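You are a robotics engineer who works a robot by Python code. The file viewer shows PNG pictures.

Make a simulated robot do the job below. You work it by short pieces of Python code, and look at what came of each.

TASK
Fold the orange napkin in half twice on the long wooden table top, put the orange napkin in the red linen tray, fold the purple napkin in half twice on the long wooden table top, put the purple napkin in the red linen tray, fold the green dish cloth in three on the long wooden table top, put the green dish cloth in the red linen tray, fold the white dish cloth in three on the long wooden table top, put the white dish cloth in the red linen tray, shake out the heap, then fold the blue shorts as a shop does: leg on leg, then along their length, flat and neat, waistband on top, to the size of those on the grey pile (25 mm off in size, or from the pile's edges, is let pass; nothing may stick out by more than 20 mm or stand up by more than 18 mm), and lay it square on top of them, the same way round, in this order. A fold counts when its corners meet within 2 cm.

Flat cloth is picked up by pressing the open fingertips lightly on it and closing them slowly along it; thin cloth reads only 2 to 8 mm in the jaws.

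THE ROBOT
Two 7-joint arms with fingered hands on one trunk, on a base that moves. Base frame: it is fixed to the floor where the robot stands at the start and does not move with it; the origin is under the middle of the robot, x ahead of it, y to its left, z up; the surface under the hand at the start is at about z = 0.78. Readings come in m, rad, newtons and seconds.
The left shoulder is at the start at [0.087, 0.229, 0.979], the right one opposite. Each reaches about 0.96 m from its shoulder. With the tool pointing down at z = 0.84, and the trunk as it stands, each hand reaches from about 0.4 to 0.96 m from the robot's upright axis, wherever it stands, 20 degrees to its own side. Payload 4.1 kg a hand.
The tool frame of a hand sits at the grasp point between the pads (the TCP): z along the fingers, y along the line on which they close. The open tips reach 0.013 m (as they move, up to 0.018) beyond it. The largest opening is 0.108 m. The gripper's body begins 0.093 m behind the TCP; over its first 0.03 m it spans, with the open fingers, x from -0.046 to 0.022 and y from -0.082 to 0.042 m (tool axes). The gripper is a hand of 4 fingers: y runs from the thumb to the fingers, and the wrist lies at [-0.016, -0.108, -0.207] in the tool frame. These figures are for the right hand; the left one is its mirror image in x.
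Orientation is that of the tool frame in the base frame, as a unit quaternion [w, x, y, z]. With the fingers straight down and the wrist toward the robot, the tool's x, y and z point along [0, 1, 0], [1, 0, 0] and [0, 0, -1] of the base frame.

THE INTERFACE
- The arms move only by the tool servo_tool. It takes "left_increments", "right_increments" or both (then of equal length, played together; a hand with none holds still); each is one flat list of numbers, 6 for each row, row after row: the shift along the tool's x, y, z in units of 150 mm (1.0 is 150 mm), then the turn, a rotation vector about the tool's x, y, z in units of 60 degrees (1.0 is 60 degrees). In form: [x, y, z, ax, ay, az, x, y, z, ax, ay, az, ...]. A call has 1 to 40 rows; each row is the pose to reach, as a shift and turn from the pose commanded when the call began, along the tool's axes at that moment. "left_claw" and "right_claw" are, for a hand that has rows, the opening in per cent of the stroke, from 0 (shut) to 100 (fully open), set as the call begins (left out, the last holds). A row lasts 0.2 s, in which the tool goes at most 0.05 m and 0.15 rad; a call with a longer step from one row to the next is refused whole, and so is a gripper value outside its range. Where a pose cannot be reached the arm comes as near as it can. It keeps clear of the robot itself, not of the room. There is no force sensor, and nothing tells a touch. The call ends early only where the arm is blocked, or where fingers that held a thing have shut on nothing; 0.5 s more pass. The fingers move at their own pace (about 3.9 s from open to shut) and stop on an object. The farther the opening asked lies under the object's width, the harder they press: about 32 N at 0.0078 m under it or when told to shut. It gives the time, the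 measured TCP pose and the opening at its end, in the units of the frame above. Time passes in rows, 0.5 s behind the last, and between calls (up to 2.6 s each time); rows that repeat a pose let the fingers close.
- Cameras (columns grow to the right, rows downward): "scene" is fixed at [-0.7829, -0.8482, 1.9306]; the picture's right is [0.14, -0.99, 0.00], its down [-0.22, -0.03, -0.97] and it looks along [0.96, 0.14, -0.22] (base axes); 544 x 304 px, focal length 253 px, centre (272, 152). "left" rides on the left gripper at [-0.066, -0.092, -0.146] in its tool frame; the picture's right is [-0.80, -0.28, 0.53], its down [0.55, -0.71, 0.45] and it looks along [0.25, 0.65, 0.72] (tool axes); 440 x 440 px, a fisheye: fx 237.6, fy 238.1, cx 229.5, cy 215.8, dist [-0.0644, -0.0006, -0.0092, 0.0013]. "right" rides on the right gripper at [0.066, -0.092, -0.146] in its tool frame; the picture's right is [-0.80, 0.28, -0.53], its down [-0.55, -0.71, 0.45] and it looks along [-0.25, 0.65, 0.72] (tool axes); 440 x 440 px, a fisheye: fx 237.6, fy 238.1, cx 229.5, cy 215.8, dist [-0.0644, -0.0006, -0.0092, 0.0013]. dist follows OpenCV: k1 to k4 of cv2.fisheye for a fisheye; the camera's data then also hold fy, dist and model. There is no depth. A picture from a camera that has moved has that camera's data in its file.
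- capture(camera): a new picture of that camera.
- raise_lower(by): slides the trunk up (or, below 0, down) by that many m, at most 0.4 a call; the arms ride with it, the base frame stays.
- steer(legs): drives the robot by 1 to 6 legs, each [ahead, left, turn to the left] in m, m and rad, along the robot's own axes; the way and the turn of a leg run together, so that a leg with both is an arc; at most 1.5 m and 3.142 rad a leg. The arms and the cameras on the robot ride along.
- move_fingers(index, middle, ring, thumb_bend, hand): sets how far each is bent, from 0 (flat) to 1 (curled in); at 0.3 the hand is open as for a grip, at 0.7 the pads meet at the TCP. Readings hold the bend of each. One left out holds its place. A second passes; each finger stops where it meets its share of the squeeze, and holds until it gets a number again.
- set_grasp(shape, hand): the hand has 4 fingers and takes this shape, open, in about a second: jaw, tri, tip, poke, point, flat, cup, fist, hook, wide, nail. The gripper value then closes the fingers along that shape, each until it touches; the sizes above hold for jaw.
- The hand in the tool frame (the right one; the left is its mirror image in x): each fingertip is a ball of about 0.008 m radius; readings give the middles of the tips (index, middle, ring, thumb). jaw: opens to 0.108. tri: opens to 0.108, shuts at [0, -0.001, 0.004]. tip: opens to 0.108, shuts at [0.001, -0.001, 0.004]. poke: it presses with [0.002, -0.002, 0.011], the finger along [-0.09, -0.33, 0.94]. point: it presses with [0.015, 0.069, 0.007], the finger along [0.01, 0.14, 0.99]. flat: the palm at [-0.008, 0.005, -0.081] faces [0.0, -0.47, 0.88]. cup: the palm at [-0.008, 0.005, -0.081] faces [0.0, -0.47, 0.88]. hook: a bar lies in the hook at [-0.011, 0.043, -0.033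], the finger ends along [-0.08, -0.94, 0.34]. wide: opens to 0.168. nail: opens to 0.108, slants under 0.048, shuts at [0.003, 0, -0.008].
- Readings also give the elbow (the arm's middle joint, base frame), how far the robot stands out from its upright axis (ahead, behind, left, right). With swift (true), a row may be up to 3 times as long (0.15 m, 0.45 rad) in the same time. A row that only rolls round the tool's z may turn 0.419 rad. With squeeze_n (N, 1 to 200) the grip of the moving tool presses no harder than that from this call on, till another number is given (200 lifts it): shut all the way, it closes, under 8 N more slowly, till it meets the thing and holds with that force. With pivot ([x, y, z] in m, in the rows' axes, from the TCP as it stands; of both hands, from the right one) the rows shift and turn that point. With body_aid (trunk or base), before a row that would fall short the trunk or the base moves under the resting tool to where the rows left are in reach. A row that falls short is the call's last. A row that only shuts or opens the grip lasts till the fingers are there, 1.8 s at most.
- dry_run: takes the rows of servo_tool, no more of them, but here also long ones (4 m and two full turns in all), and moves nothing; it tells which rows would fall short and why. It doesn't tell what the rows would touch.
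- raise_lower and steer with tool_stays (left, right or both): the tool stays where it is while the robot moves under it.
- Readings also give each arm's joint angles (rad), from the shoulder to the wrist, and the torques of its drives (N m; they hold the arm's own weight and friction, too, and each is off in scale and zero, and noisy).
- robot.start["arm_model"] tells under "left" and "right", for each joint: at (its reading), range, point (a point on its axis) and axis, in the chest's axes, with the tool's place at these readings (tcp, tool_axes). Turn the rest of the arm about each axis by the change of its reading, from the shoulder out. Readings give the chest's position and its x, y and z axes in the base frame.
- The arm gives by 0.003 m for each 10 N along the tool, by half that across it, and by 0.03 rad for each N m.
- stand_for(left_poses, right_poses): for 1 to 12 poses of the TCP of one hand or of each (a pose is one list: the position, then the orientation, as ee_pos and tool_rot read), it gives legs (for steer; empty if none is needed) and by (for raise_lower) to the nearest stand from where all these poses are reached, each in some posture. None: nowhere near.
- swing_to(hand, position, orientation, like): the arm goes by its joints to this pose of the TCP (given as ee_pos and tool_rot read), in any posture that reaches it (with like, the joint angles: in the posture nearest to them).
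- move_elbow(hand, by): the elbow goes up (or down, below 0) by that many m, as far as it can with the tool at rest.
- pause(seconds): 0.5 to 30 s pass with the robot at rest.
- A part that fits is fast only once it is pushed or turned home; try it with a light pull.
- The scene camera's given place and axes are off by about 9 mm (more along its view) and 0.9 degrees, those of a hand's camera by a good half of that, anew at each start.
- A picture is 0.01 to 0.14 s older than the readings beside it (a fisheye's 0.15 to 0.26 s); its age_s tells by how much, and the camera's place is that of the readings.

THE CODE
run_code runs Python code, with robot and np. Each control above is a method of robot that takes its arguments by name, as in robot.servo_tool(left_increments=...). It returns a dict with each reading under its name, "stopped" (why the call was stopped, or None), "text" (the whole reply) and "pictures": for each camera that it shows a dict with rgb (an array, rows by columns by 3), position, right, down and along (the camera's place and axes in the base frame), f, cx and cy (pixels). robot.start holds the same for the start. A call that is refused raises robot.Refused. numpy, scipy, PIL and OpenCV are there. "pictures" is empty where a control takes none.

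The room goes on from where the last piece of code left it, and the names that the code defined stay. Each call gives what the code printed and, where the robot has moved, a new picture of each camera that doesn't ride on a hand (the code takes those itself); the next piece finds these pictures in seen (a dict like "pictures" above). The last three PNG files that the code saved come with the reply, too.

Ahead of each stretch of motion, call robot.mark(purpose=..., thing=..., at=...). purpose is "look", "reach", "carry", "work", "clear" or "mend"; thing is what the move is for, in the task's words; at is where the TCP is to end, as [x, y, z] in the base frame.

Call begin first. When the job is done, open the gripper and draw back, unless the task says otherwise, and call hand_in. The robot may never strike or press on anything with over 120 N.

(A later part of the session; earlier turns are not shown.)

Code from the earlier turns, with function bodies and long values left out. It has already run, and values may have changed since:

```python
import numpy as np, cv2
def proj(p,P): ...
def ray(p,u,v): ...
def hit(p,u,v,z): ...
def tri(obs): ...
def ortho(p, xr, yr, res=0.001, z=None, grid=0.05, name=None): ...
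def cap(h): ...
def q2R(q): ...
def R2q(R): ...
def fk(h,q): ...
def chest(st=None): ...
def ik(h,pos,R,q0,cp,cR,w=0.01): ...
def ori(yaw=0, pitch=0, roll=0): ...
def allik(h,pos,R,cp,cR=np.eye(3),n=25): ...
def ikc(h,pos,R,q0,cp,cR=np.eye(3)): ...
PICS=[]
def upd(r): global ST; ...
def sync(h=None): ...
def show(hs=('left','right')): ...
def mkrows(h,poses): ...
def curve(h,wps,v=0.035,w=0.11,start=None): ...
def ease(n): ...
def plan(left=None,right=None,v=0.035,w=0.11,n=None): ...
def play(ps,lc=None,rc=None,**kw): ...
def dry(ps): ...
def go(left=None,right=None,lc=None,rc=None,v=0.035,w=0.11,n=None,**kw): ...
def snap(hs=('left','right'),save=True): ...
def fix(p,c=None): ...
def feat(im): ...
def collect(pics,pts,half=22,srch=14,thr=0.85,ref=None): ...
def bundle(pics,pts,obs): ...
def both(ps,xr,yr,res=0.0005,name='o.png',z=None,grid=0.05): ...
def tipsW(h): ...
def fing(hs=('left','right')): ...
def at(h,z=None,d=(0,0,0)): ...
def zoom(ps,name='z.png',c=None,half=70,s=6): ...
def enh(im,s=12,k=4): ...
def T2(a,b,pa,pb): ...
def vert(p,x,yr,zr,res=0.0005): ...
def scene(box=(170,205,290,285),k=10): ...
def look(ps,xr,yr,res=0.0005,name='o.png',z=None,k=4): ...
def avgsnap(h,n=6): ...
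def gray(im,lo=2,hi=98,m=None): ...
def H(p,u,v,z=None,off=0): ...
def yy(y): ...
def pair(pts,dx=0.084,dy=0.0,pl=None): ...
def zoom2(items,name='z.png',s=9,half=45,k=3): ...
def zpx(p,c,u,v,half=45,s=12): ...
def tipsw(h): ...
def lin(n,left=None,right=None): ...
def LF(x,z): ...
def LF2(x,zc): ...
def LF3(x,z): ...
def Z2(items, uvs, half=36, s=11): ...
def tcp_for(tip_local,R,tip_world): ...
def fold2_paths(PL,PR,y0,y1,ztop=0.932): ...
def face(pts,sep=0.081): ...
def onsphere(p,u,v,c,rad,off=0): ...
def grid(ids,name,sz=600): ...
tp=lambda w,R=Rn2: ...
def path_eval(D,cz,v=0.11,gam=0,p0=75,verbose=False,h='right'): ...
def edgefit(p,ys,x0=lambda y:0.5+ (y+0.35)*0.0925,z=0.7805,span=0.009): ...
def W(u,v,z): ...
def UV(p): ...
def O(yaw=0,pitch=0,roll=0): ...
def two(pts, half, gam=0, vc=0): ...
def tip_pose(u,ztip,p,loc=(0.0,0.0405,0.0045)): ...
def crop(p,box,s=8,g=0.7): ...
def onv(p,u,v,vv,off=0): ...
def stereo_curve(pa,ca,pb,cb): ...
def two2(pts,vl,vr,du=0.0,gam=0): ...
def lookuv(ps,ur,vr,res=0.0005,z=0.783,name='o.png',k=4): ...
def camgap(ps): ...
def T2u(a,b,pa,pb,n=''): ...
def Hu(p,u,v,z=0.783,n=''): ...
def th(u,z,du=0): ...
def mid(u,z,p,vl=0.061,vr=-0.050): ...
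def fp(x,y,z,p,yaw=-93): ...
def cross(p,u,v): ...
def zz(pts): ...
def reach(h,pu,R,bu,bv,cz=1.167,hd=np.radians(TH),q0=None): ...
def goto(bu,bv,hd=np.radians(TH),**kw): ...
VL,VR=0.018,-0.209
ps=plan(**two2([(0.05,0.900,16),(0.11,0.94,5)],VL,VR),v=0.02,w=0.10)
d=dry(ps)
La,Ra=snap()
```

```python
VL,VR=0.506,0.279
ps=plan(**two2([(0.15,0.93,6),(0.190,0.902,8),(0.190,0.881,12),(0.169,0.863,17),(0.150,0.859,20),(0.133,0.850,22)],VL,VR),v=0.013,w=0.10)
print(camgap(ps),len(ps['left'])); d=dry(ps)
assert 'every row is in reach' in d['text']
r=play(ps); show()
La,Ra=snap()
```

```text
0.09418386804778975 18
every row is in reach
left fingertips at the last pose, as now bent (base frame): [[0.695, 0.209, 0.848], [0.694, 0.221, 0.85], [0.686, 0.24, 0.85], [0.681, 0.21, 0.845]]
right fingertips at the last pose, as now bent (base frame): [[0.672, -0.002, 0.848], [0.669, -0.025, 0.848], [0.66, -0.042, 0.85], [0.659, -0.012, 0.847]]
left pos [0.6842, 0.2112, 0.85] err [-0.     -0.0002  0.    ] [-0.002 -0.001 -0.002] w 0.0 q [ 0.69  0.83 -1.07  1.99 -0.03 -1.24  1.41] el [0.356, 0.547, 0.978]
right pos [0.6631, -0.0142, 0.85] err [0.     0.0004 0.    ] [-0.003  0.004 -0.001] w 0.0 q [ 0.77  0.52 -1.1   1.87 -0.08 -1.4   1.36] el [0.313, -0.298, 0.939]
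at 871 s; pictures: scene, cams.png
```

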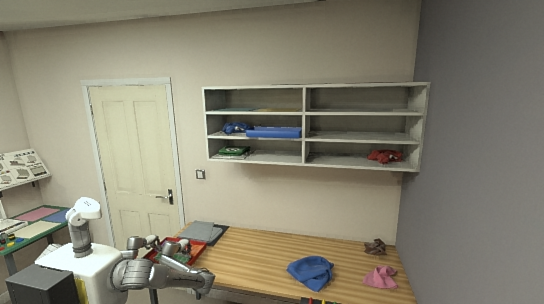

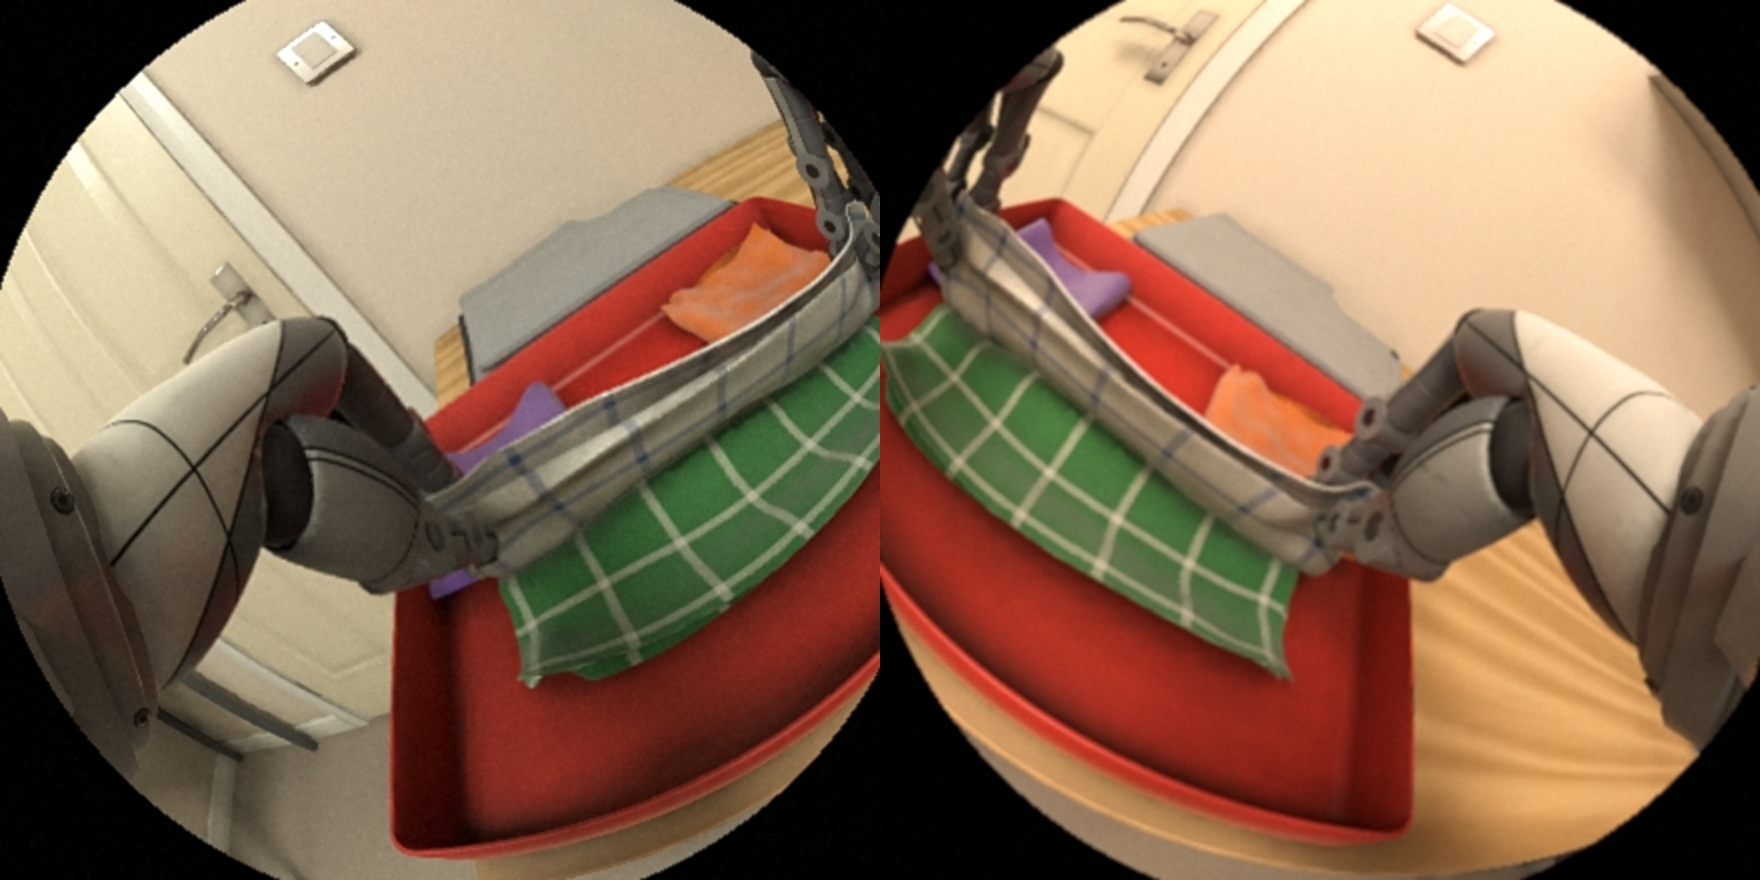

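```python
ps=plan(**two2([(0.119,0.835,23),(0.110,0.816,20)],VL,VR),v=0.009,w=0.10)
d=dry(ps); assert 'every row is in reach' in d['text']
r=play(ps); A=snap(save=False)
robot.mark(purpose='clear',thing='white dish cloth',at=list(W(0.10,VL,0.90)))
ps=lin(5,**{h:v[0] for h,v in two2([(0.098,0.818,11)],VL,VR).items()})
r=play(ps,25,25); show()
ps=plan(**two2([(0.079,0.819,5),(0.072,0.836,2),(0.090,0.90,0)],VL,VR),v=0.012,w=0.07)
d=dry(ps)
if 'every row is in reach' in d['text']:
    r=play(ps); show()
    La,Ra=snap(); lookuv([La,Ra],(-0.02,0.34),(0.19,0.60),0.0005,z=0.80)
```

```text
every row is in reach
left fingertips at the last pose, as now bent (base frame): [[0.672, 0.211, 0.814], [0.671, 0.223, 0.815], [0.664, 0.242, 0.816], [0.657, 0.212, 0.811]]
right fingertips at the last pose, as now bent (base frame): [[0.649, 0.0, 0.814], [0.646, -0.022, 0.814], [0.637, -0.04, 0.816], [0.636, -0.009, 0.813]]
left pos [0.6492, 0.215, 0.8177] err [-0.0002  0.0003 -0.0003] [-0.001 -0.002 -0.001] w 0.0282 q [ 0.7   0.84 -1.08  2.04  0.17 -1.31  1.37] el [0.356, 0.55, 0.98]
right pos [0.6285, -0.011, 0.8184] err [0.0003 0.0003 0.0004] [ 0.004  0.002 -0.003] w 0.0286 q [ 0.75  0.52 -1.08  1.92  0.09 -1.48  1.32] el [0.307, -0.298, 0.933]
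every row is in reach
left fingertips at the last pose, as now bent (base frame): [[0.661, 0.206, 0.896], [0.663, 0.224, 0.896], [0.665, 0.242, 0.9], [0.619, 0.219, 0.897]]
right fingertips at the last pose, as now bent (base frame): [[0.642, -0.003, 0.896], [0.64, -0.022, 0.896], [0.638, -0.04, 0.9], [0.598, -0.009, 0.897]]
left pos [0.6416, 0.2156, 0.9005] err [0.0002 0.0002 0.0005] [ 0.001 -0.001  0.001] w 0.0282 q [ 0.88  0.89 -0.97  2.13  0.61 -1.52  1.29] el [0.395, 0.547, 1.041]
right pos [0.6199, -0.0107, 0.9] err [-0.0004 -0.0001  0.    ] [-0.003  0.    -0.002] w 0.0286 q [ 0.89  0.51 -0.92  2.    0.45 -1.74  1.23] el [0.349, -0.288, 0.978]
at 880 s; pictures: scene, cams.png, o.png
```

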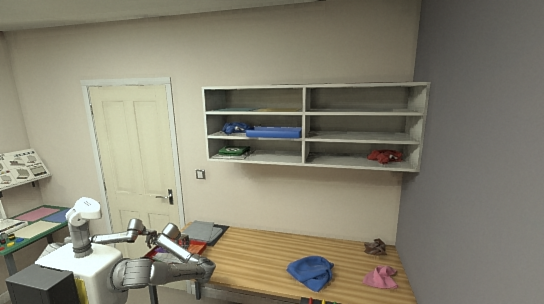

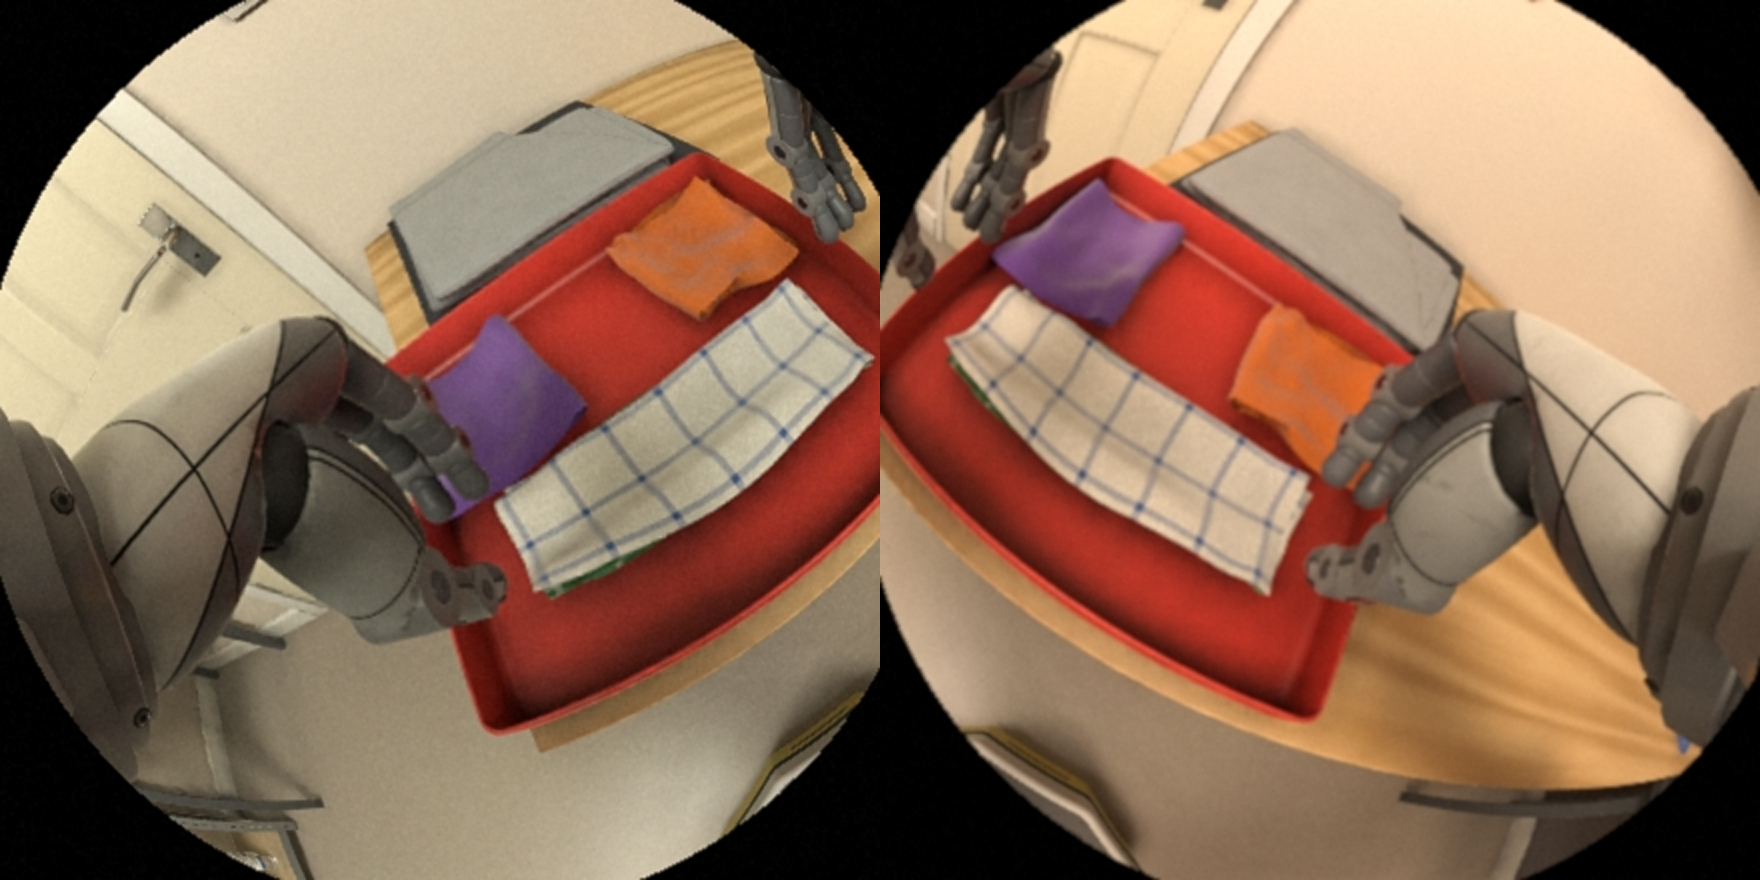

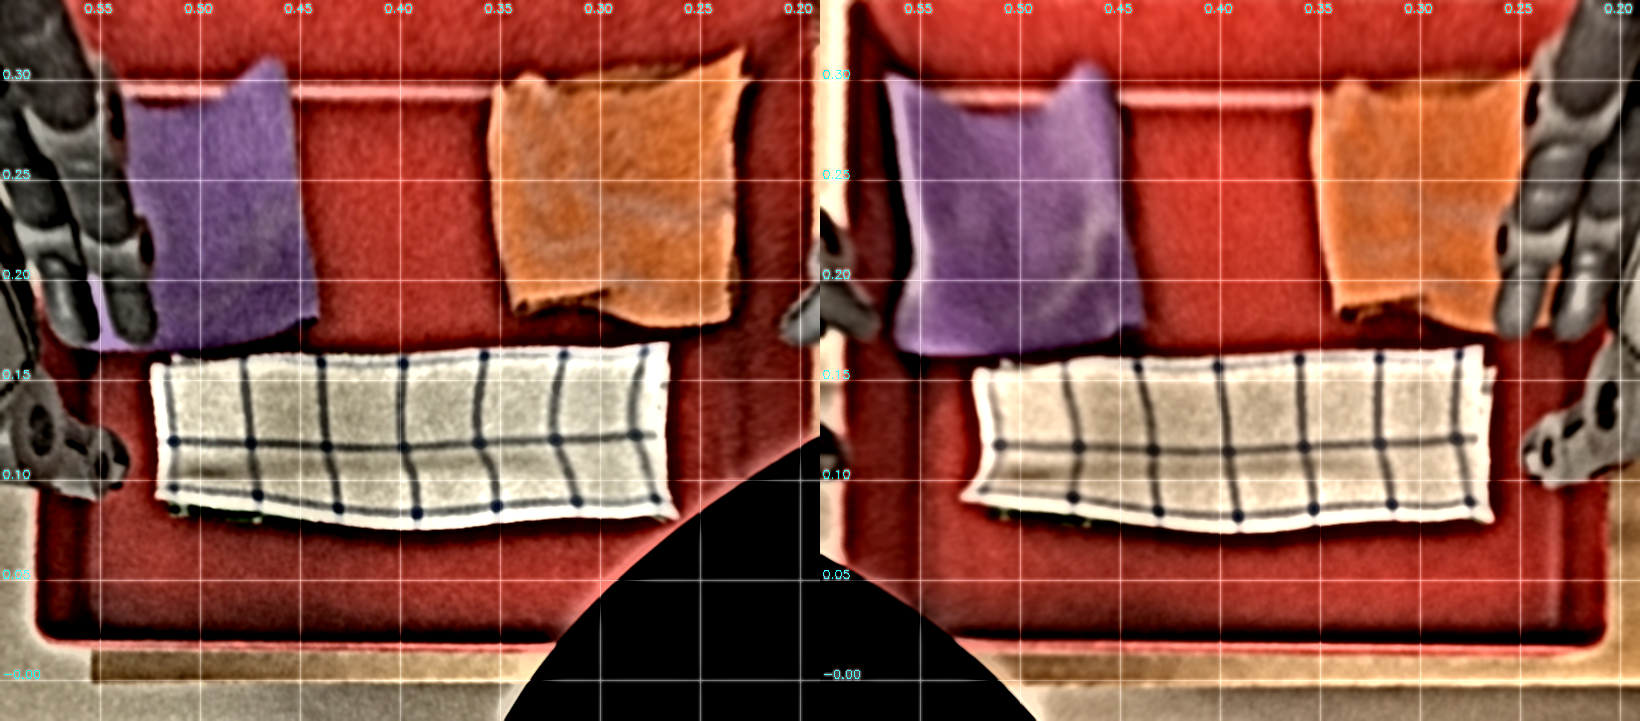

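```python
La,Ra=avgsnap('left'),avgsnap('right')
GP2=[La,Ra]
T2u(La,Ra,(533,592),(946,341),'NL top'); T2u(La,Ra,(873,357),(1270,596),'NR top'); T2u(La,Ra,(495,505),(1008,287),'FL'); T2u(La,Ra,(786,281),(1305,474),'FR')
zoom2([(La,W(0.11,0.51,0.80)),(Ra,W(0.11,0.51,0.80))],s=10,half=42)
zoom2([(La,W(0.45,0.36,0.81)),(Ra,W(0.45,0.36,0.81))],name='z2.png',s=5,half=85,k=4)
lookuv([La,Ra],(0.28,0.68),(0.14,0.58),0.0005,z=0.815)
```

```text
NL top [0.0871 0.5193 0.8105] 0.0006
NR top [0.0809 0.2625 0.7997] 0.0009
FL [0.1562 0.5248 0.7972] 0.0015
FR [0.1618 0.2746 0.8078] 0.0002
at 880 s; pictures: z.png, z2.png, o.png
```

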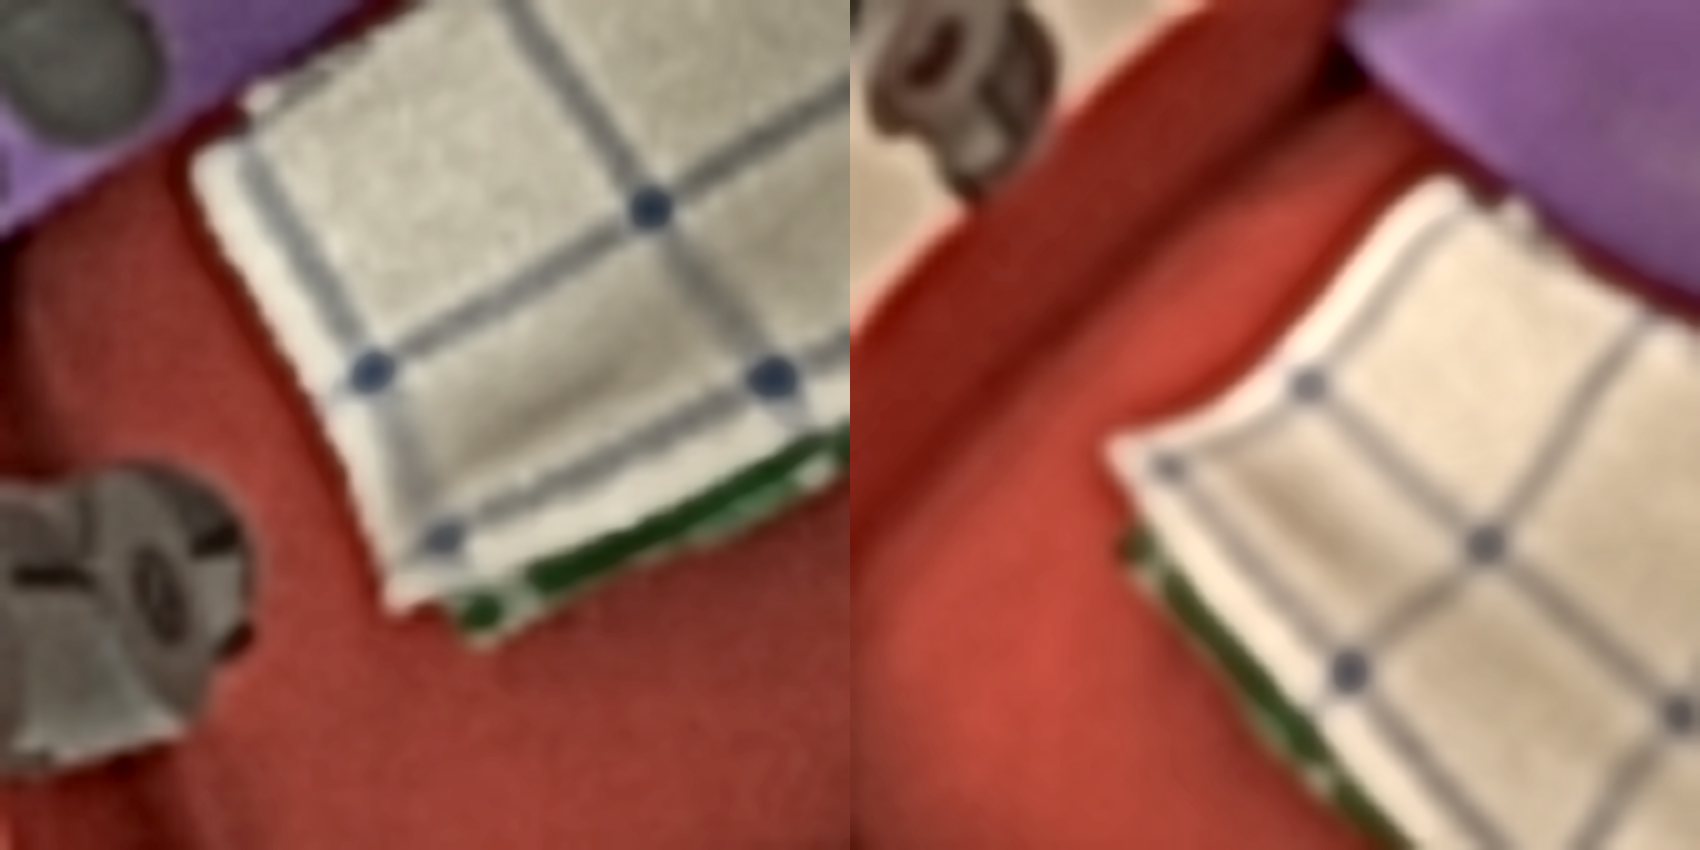

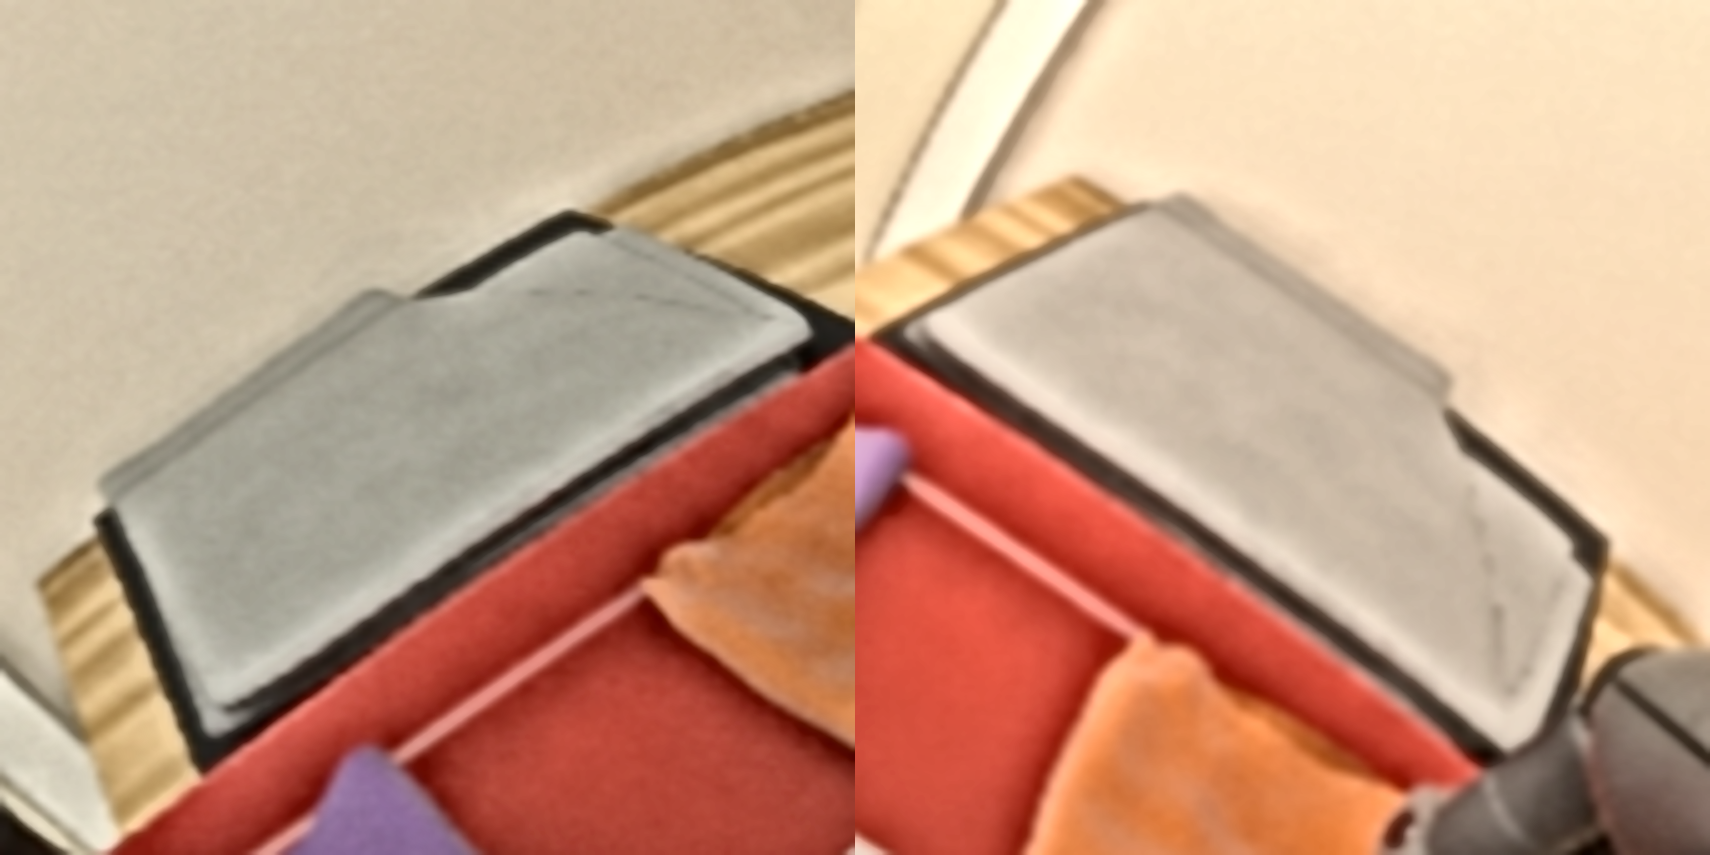

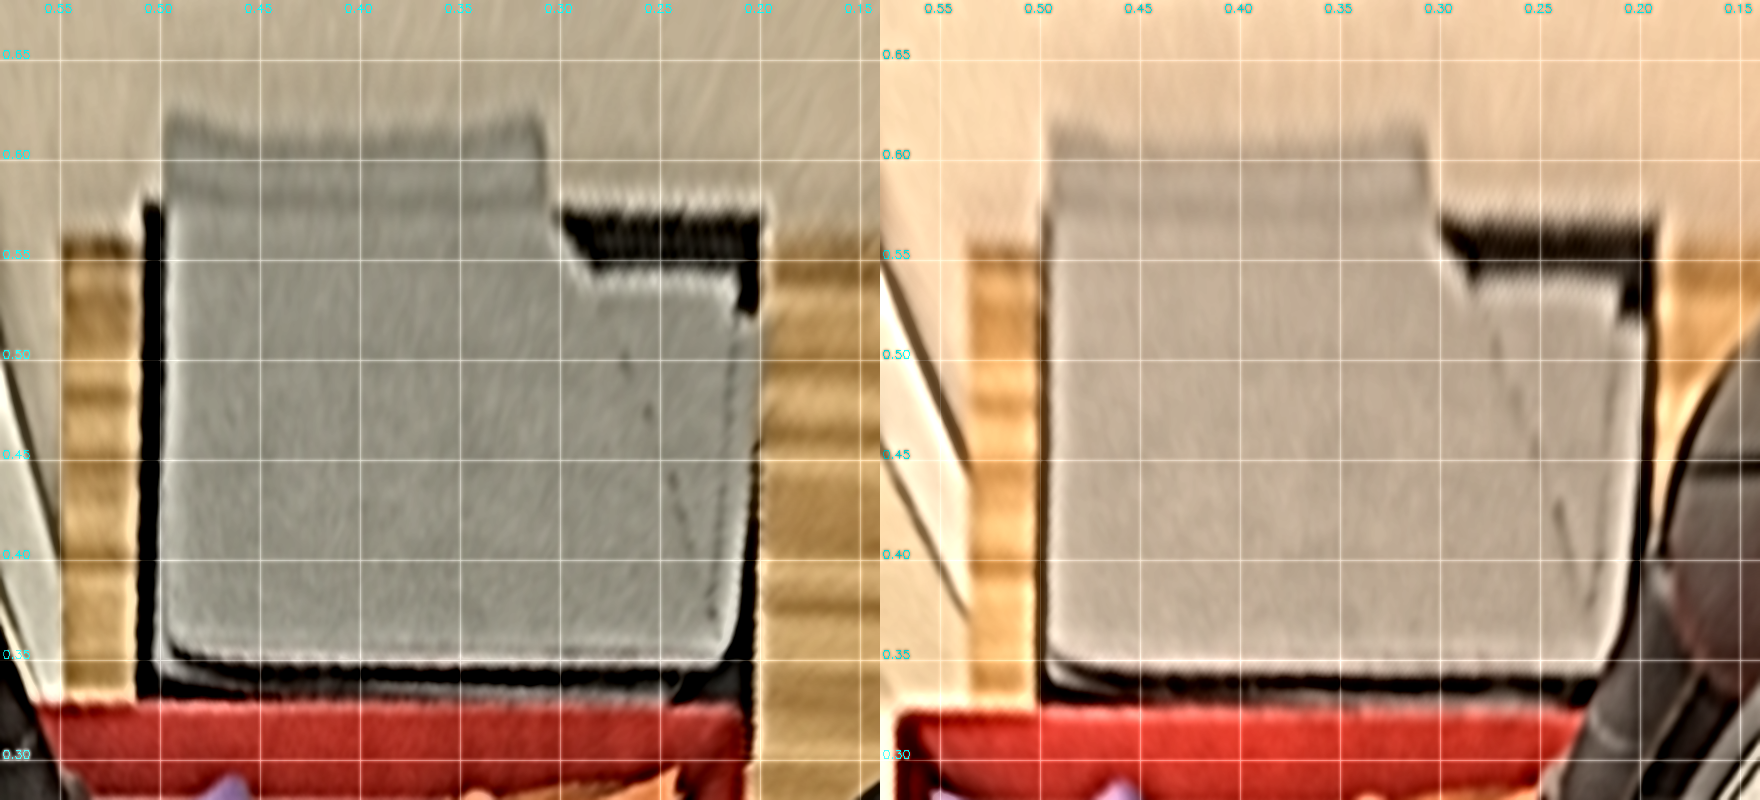

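```python
c=W(0.47,0.35,0.81)
rows=[]
for i,p in enumerate(PICS):
    if 'hand' not in p: continue
    q=fix(p); d=c-np.array(q['position']); dist=np.linalg.norm(d); ang=np.degrees(np.arccos(d@np.array(q['along'])/dist))
    uv=proj(q,c)
    el=np.degrees(np.arcsin(-d[2]/dist))
    if ang<50 and 0<uv[0]<440 and 0<uv[1]<440: rows.append((i,p['hand'],round(dist,2),round(el),round(ang),np.round(uv).tolist(),np.round(UV(q['position']),2).tolist()))
rows.sort(key=lambda r:-np.sin(np.radians(r[3]))/r[2])
for r_ in rows[:45]: print(r_)
```

```text
(110, 'left', np.float64(0.32), 32, 35, [120.0, 124.0], [0.22, 0.23, 0.98])
(301, 'left', np.float64(0.36), 35, 20, [161.0, 261.0], [0.19, 0.43, 1.02])
(303, 'left', np.float64(0.37), 35, 17, [167.0, 244.0], [0.18, 0.46, 1.02])
(371, 'left', np.float64(0.39), 37, 21, [146.0, 230.0], [0.19, 0.47, 1.04])
(367, 'left', np.float64(0.4), 36, 21, [143.0, 225.0], [0.17, 0.48, 1.04])
(361, 'left', np.float64(0.4), 35, 21, [147.0, 240.0], [0.16, 0.47, 1.04])
(359, 'left', np.float64(0.4), 34, 38, [95.0, 286.0], [0.16, 0.46, 1.03])
(373, 'left', np.float64(0.39), 33, 27, [136.0, 278.0], [0.27, 0.09, 1.02])
(357, 'left', np.float64(0.46), 37, 28, [129.0, 270.0], [0.16, 0.55, 1.09])
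(107, 'left', np.float64(0.44), 33, 8, [240.0, 246.0], [0.12, 0.22, 1.05])
(304, 'right', np.float64(0.44), 33, 16, [248.0, 154.0], [0.15, 0.17, 1.05])
(363, 'left', np.float64(0.38), 28, 44, [66.0, 277.0], [0.16, 0.47, 0.99])
(302, 'right', np.float64(0.43), 32, 17, [244.0, 146.0], [0.16, 0.16, 1.04])
(269, 'left', np.float64(0.48), 36, 46, [150.0, 381.0], [0.09, 0.43, 1.09])
(365, 'left', np.float64(0.39), 28, 44, [59.0, 262.0], [0.16, 0.49, 0.99])
(369, 'left', np.float64(0.4), 27, 43, [60.0, 209.0], [0.19, 0.57, 0.99])
(291, 'left', np.float64(0.42), 28, 18, [157.0, 237.0], [0.14, 0.52, 1.01])
(293, 'left', np.float64(0.42), 28, 18, [157.0, 237.0], [0.14, 0.52, 1.01])
(295, 'left', np.float64(0.42), 28, 18, [157.0, 237.0], [0.14, 0.52, 1.01])
(297, 'left', np.float64(0.42), 28, 18, [157.0, 237.0], [0.14, 0.52, 1.01])
(299, 'left', np.float64(0.42), 28, 18, [157.0, 237.0], [0.14, 0.52, 1.01])
(24, 'left', np.float64(0.51), 34, 16, [164.0, 218.0], [0.14, 0.08, 1.09])
(26, 'left', np.float64(0.51), 34, 16, [164.0, 217.0], [0.14, 0.08, 1.09])
(28, 'left', np.float64(0.51), 34, 16, [164.0, 217.0], [0.14, 0.08, 1.09])
(30, 'left', np.float64(0.51), 34, 16, [164.0, 217.0], [0.14, 0.08, 1.09])
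(32, 'left', np.float64(0.51), 34, 16, [164.0, 218.0], [0.14, 0.08, 1.09])
(389, 'left', np.float64(0.49), 32, 30, [109.0, 202.0], [0.17, 0.07, 1.07])
(391, 'left', np.float64(0.49), 32, 30, [109.0, 202.0], [0.17, 0.07, 1.07])
(186, 'right', np.float64(0.62), 42, 15, [271.0, 264.0], [0.11, 0.05, 1.22])
(298, 'right', np.float64(0.43), 27, 16, [296.0, 204.0], [0.1, 0.28, 1.01])
(109, 'left', np.float64(0.53), 34, 25, [173.0, 131.0], [0.04, 0.23, 1.11])
(387, 'left', np.float64(0.52), 33, 29, [112.0, 190.0], [0.14, 0.07, 1.1])
(300, 'right', np.float64(0.38), 22, 29, [248.0, 100.0], [0.12, 0.36, 0.95])
(270, 'right', np.float64(0.57), 34, 42, [341.0, 339.0], [0.02, 0.24, 1.13])
(290, 'right', np.float64(0.45), 26, 18, [304.0, 203.0], [0.08, 0.28, 1.0])
(292, 'right', np.float64(0.45), 26, 18, [304.0, 203.0], [0.07, 0.28, 1.0])
(347, 'left', np.float64(0.47), 27, 39, [79.0, 264.0], [0.14, 0.09, 1.02])
(358, 'right', np.float64(0.47), 27, 13, [281.0, 207.0], [0.12, 0.11, 1.02])
(360, 'right', np.float64(0.47), 27, 13, [281.0, 207.0], [0.12, 0.11, 1.02])
(362, 'right', np.float64(0.47), 27, 13, [281.0, 207.0], [0.12, 0.11, 1.02])
(364, 'right', np.float64(0.47), 27, 13, [281.0, 207.0], [0.12, 0.11, 1.02])
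(366, 'right', np.float64(0.47), 27, 13, [281.0, 207.0], [0.12, 0.11, 1.02])
(368, 'right', np.float64(0.47), 27, 13, [281.0, 207.0], [0.12, 0.11, 1.02])
(370, 'right', np.float64(0.47), 27, 13, [281.0, 207.0], [0.12, 0.11, 1.02])
(372, 'right', np.float64(0.47), 27, 13, [281.0, 207.0], [0.12, 0.11, 1.02])
at 880 s; pictures: none, as the robot has not moved
```

```python
lookuv([PICS[110],PICS[371],PICS[373],PICS[186]],(0.30,0.66),(0.15,0.55),0.0009,z=0.815)
zoom2([(PICS[110],W(0.45,0.36,0.81)),(PICS[373],W(0.45,0.36,0.81))],name='z2.png',s=4,half=110,k=4)
zoom2([(PICS[371],W(0.45,0.36,0.81)),(PICS[301],W(0.45,0.36,0.81))],name='z.png',s=4,half=110,k=4)
```

```text
at 880 s; pictures: o.png, z2.png, z.png
```

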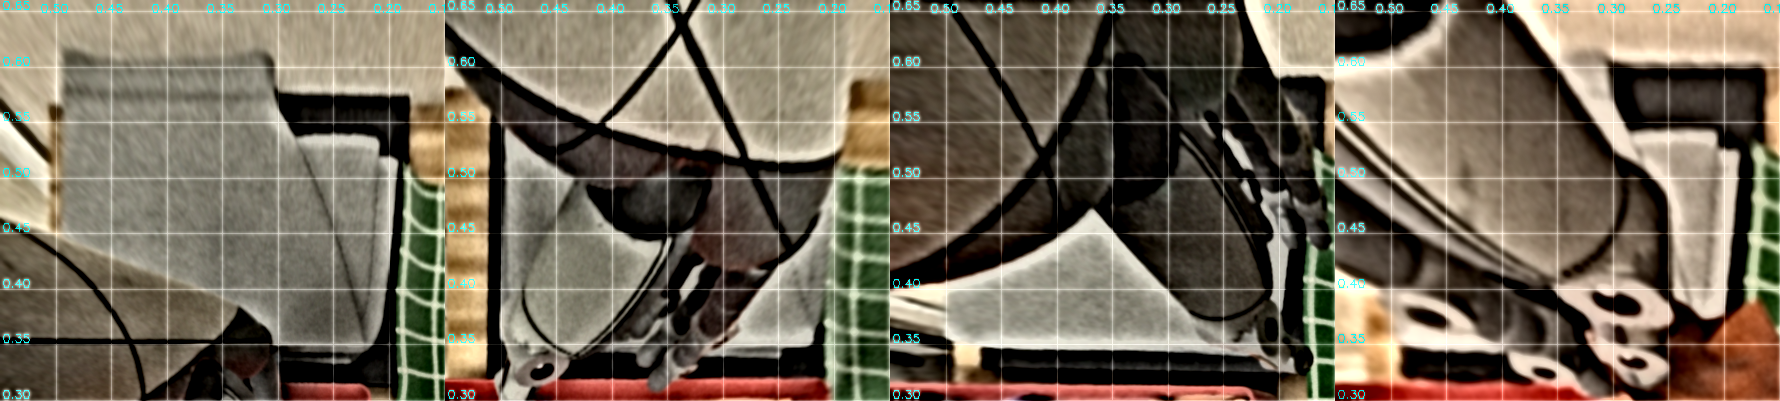

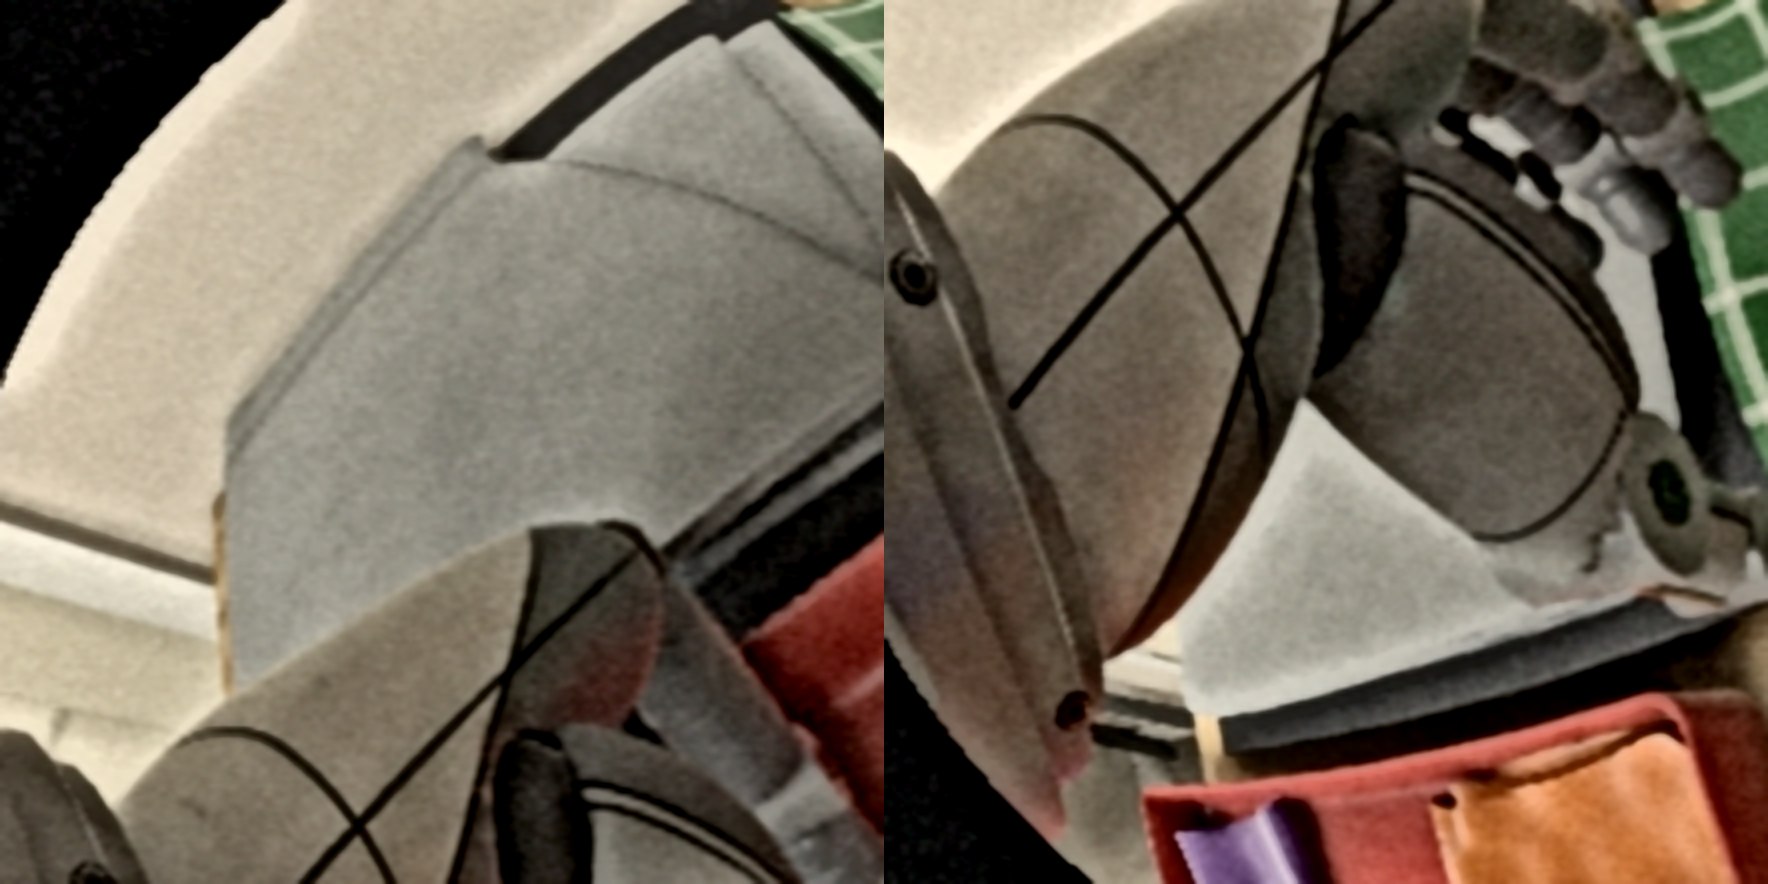

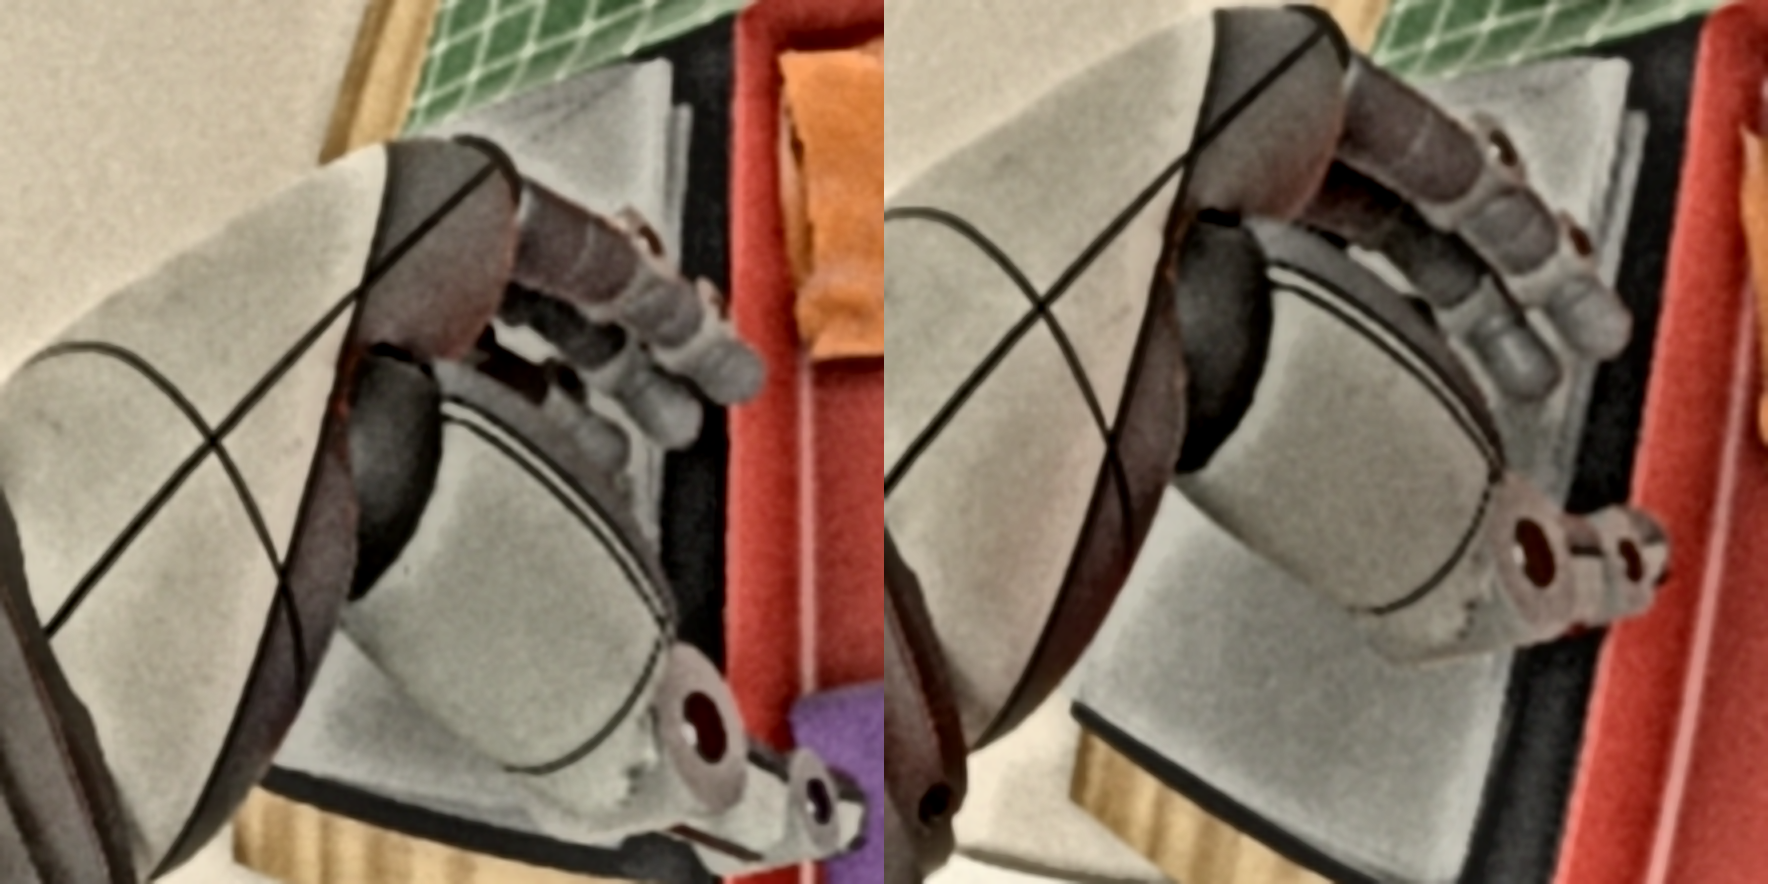

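```python
for i in range(386,412):
    p=PICS[i]
    if p['hand']=='right': print(i,np.round(UV(p['position']),2),np.round(proj(fix(p),W(0.45,0.3,0.81))))
zoom2([(PICS[392],W(0.45,0.3,0.81)),(PICS[398],W(0.45,0.3,0.81))],name='z2.png',s=8,half=55,k=3)
zoom2([(PICS[394],W(0.45,0.3,0.81)),(PICS[400],W(0.45,0.3,0.81))],name='z.png',s=8,half=55,k=3)
lookuv([PICS[392],PICS[398],PICS[408],PICS[109]],(0.30,0.66),(0.15,0.55),0.0009,z=0.815)
```

```text
386 [ 0.06 -0.02  1.09] [104.  71.]
388 [ 0.13 -0.02  1.1 ] [115.  36.]
390 [ 0.18 -0.02  1.07] [97. 40.]
392 [ 0.18 -0.02  1.07] [97. 40.]
394 [ 0.06 -0.02  0.95] [80. 78.]
396 [ 0.02 -0.02  0.89] [86. 81.]
398 [ 0.07 -0.02  1.02] [109.  48.]
400 [-0.05 -0.02  0.95] [149.  33.]
402 [-0.19 -0.03  0.89] [107. 108.]
404 [-0.18 -0.03  0.75] [ 64. 168.]
406 [-0.18 -0.03  0.76] [ 63. 170.]
408 [-0.04 -0.03  1.08] [125.  62.]
410 [-0.04  0.34  1.08] [239. 134.]
at 880 s; pictures: z2.png, z.png, o.png
```

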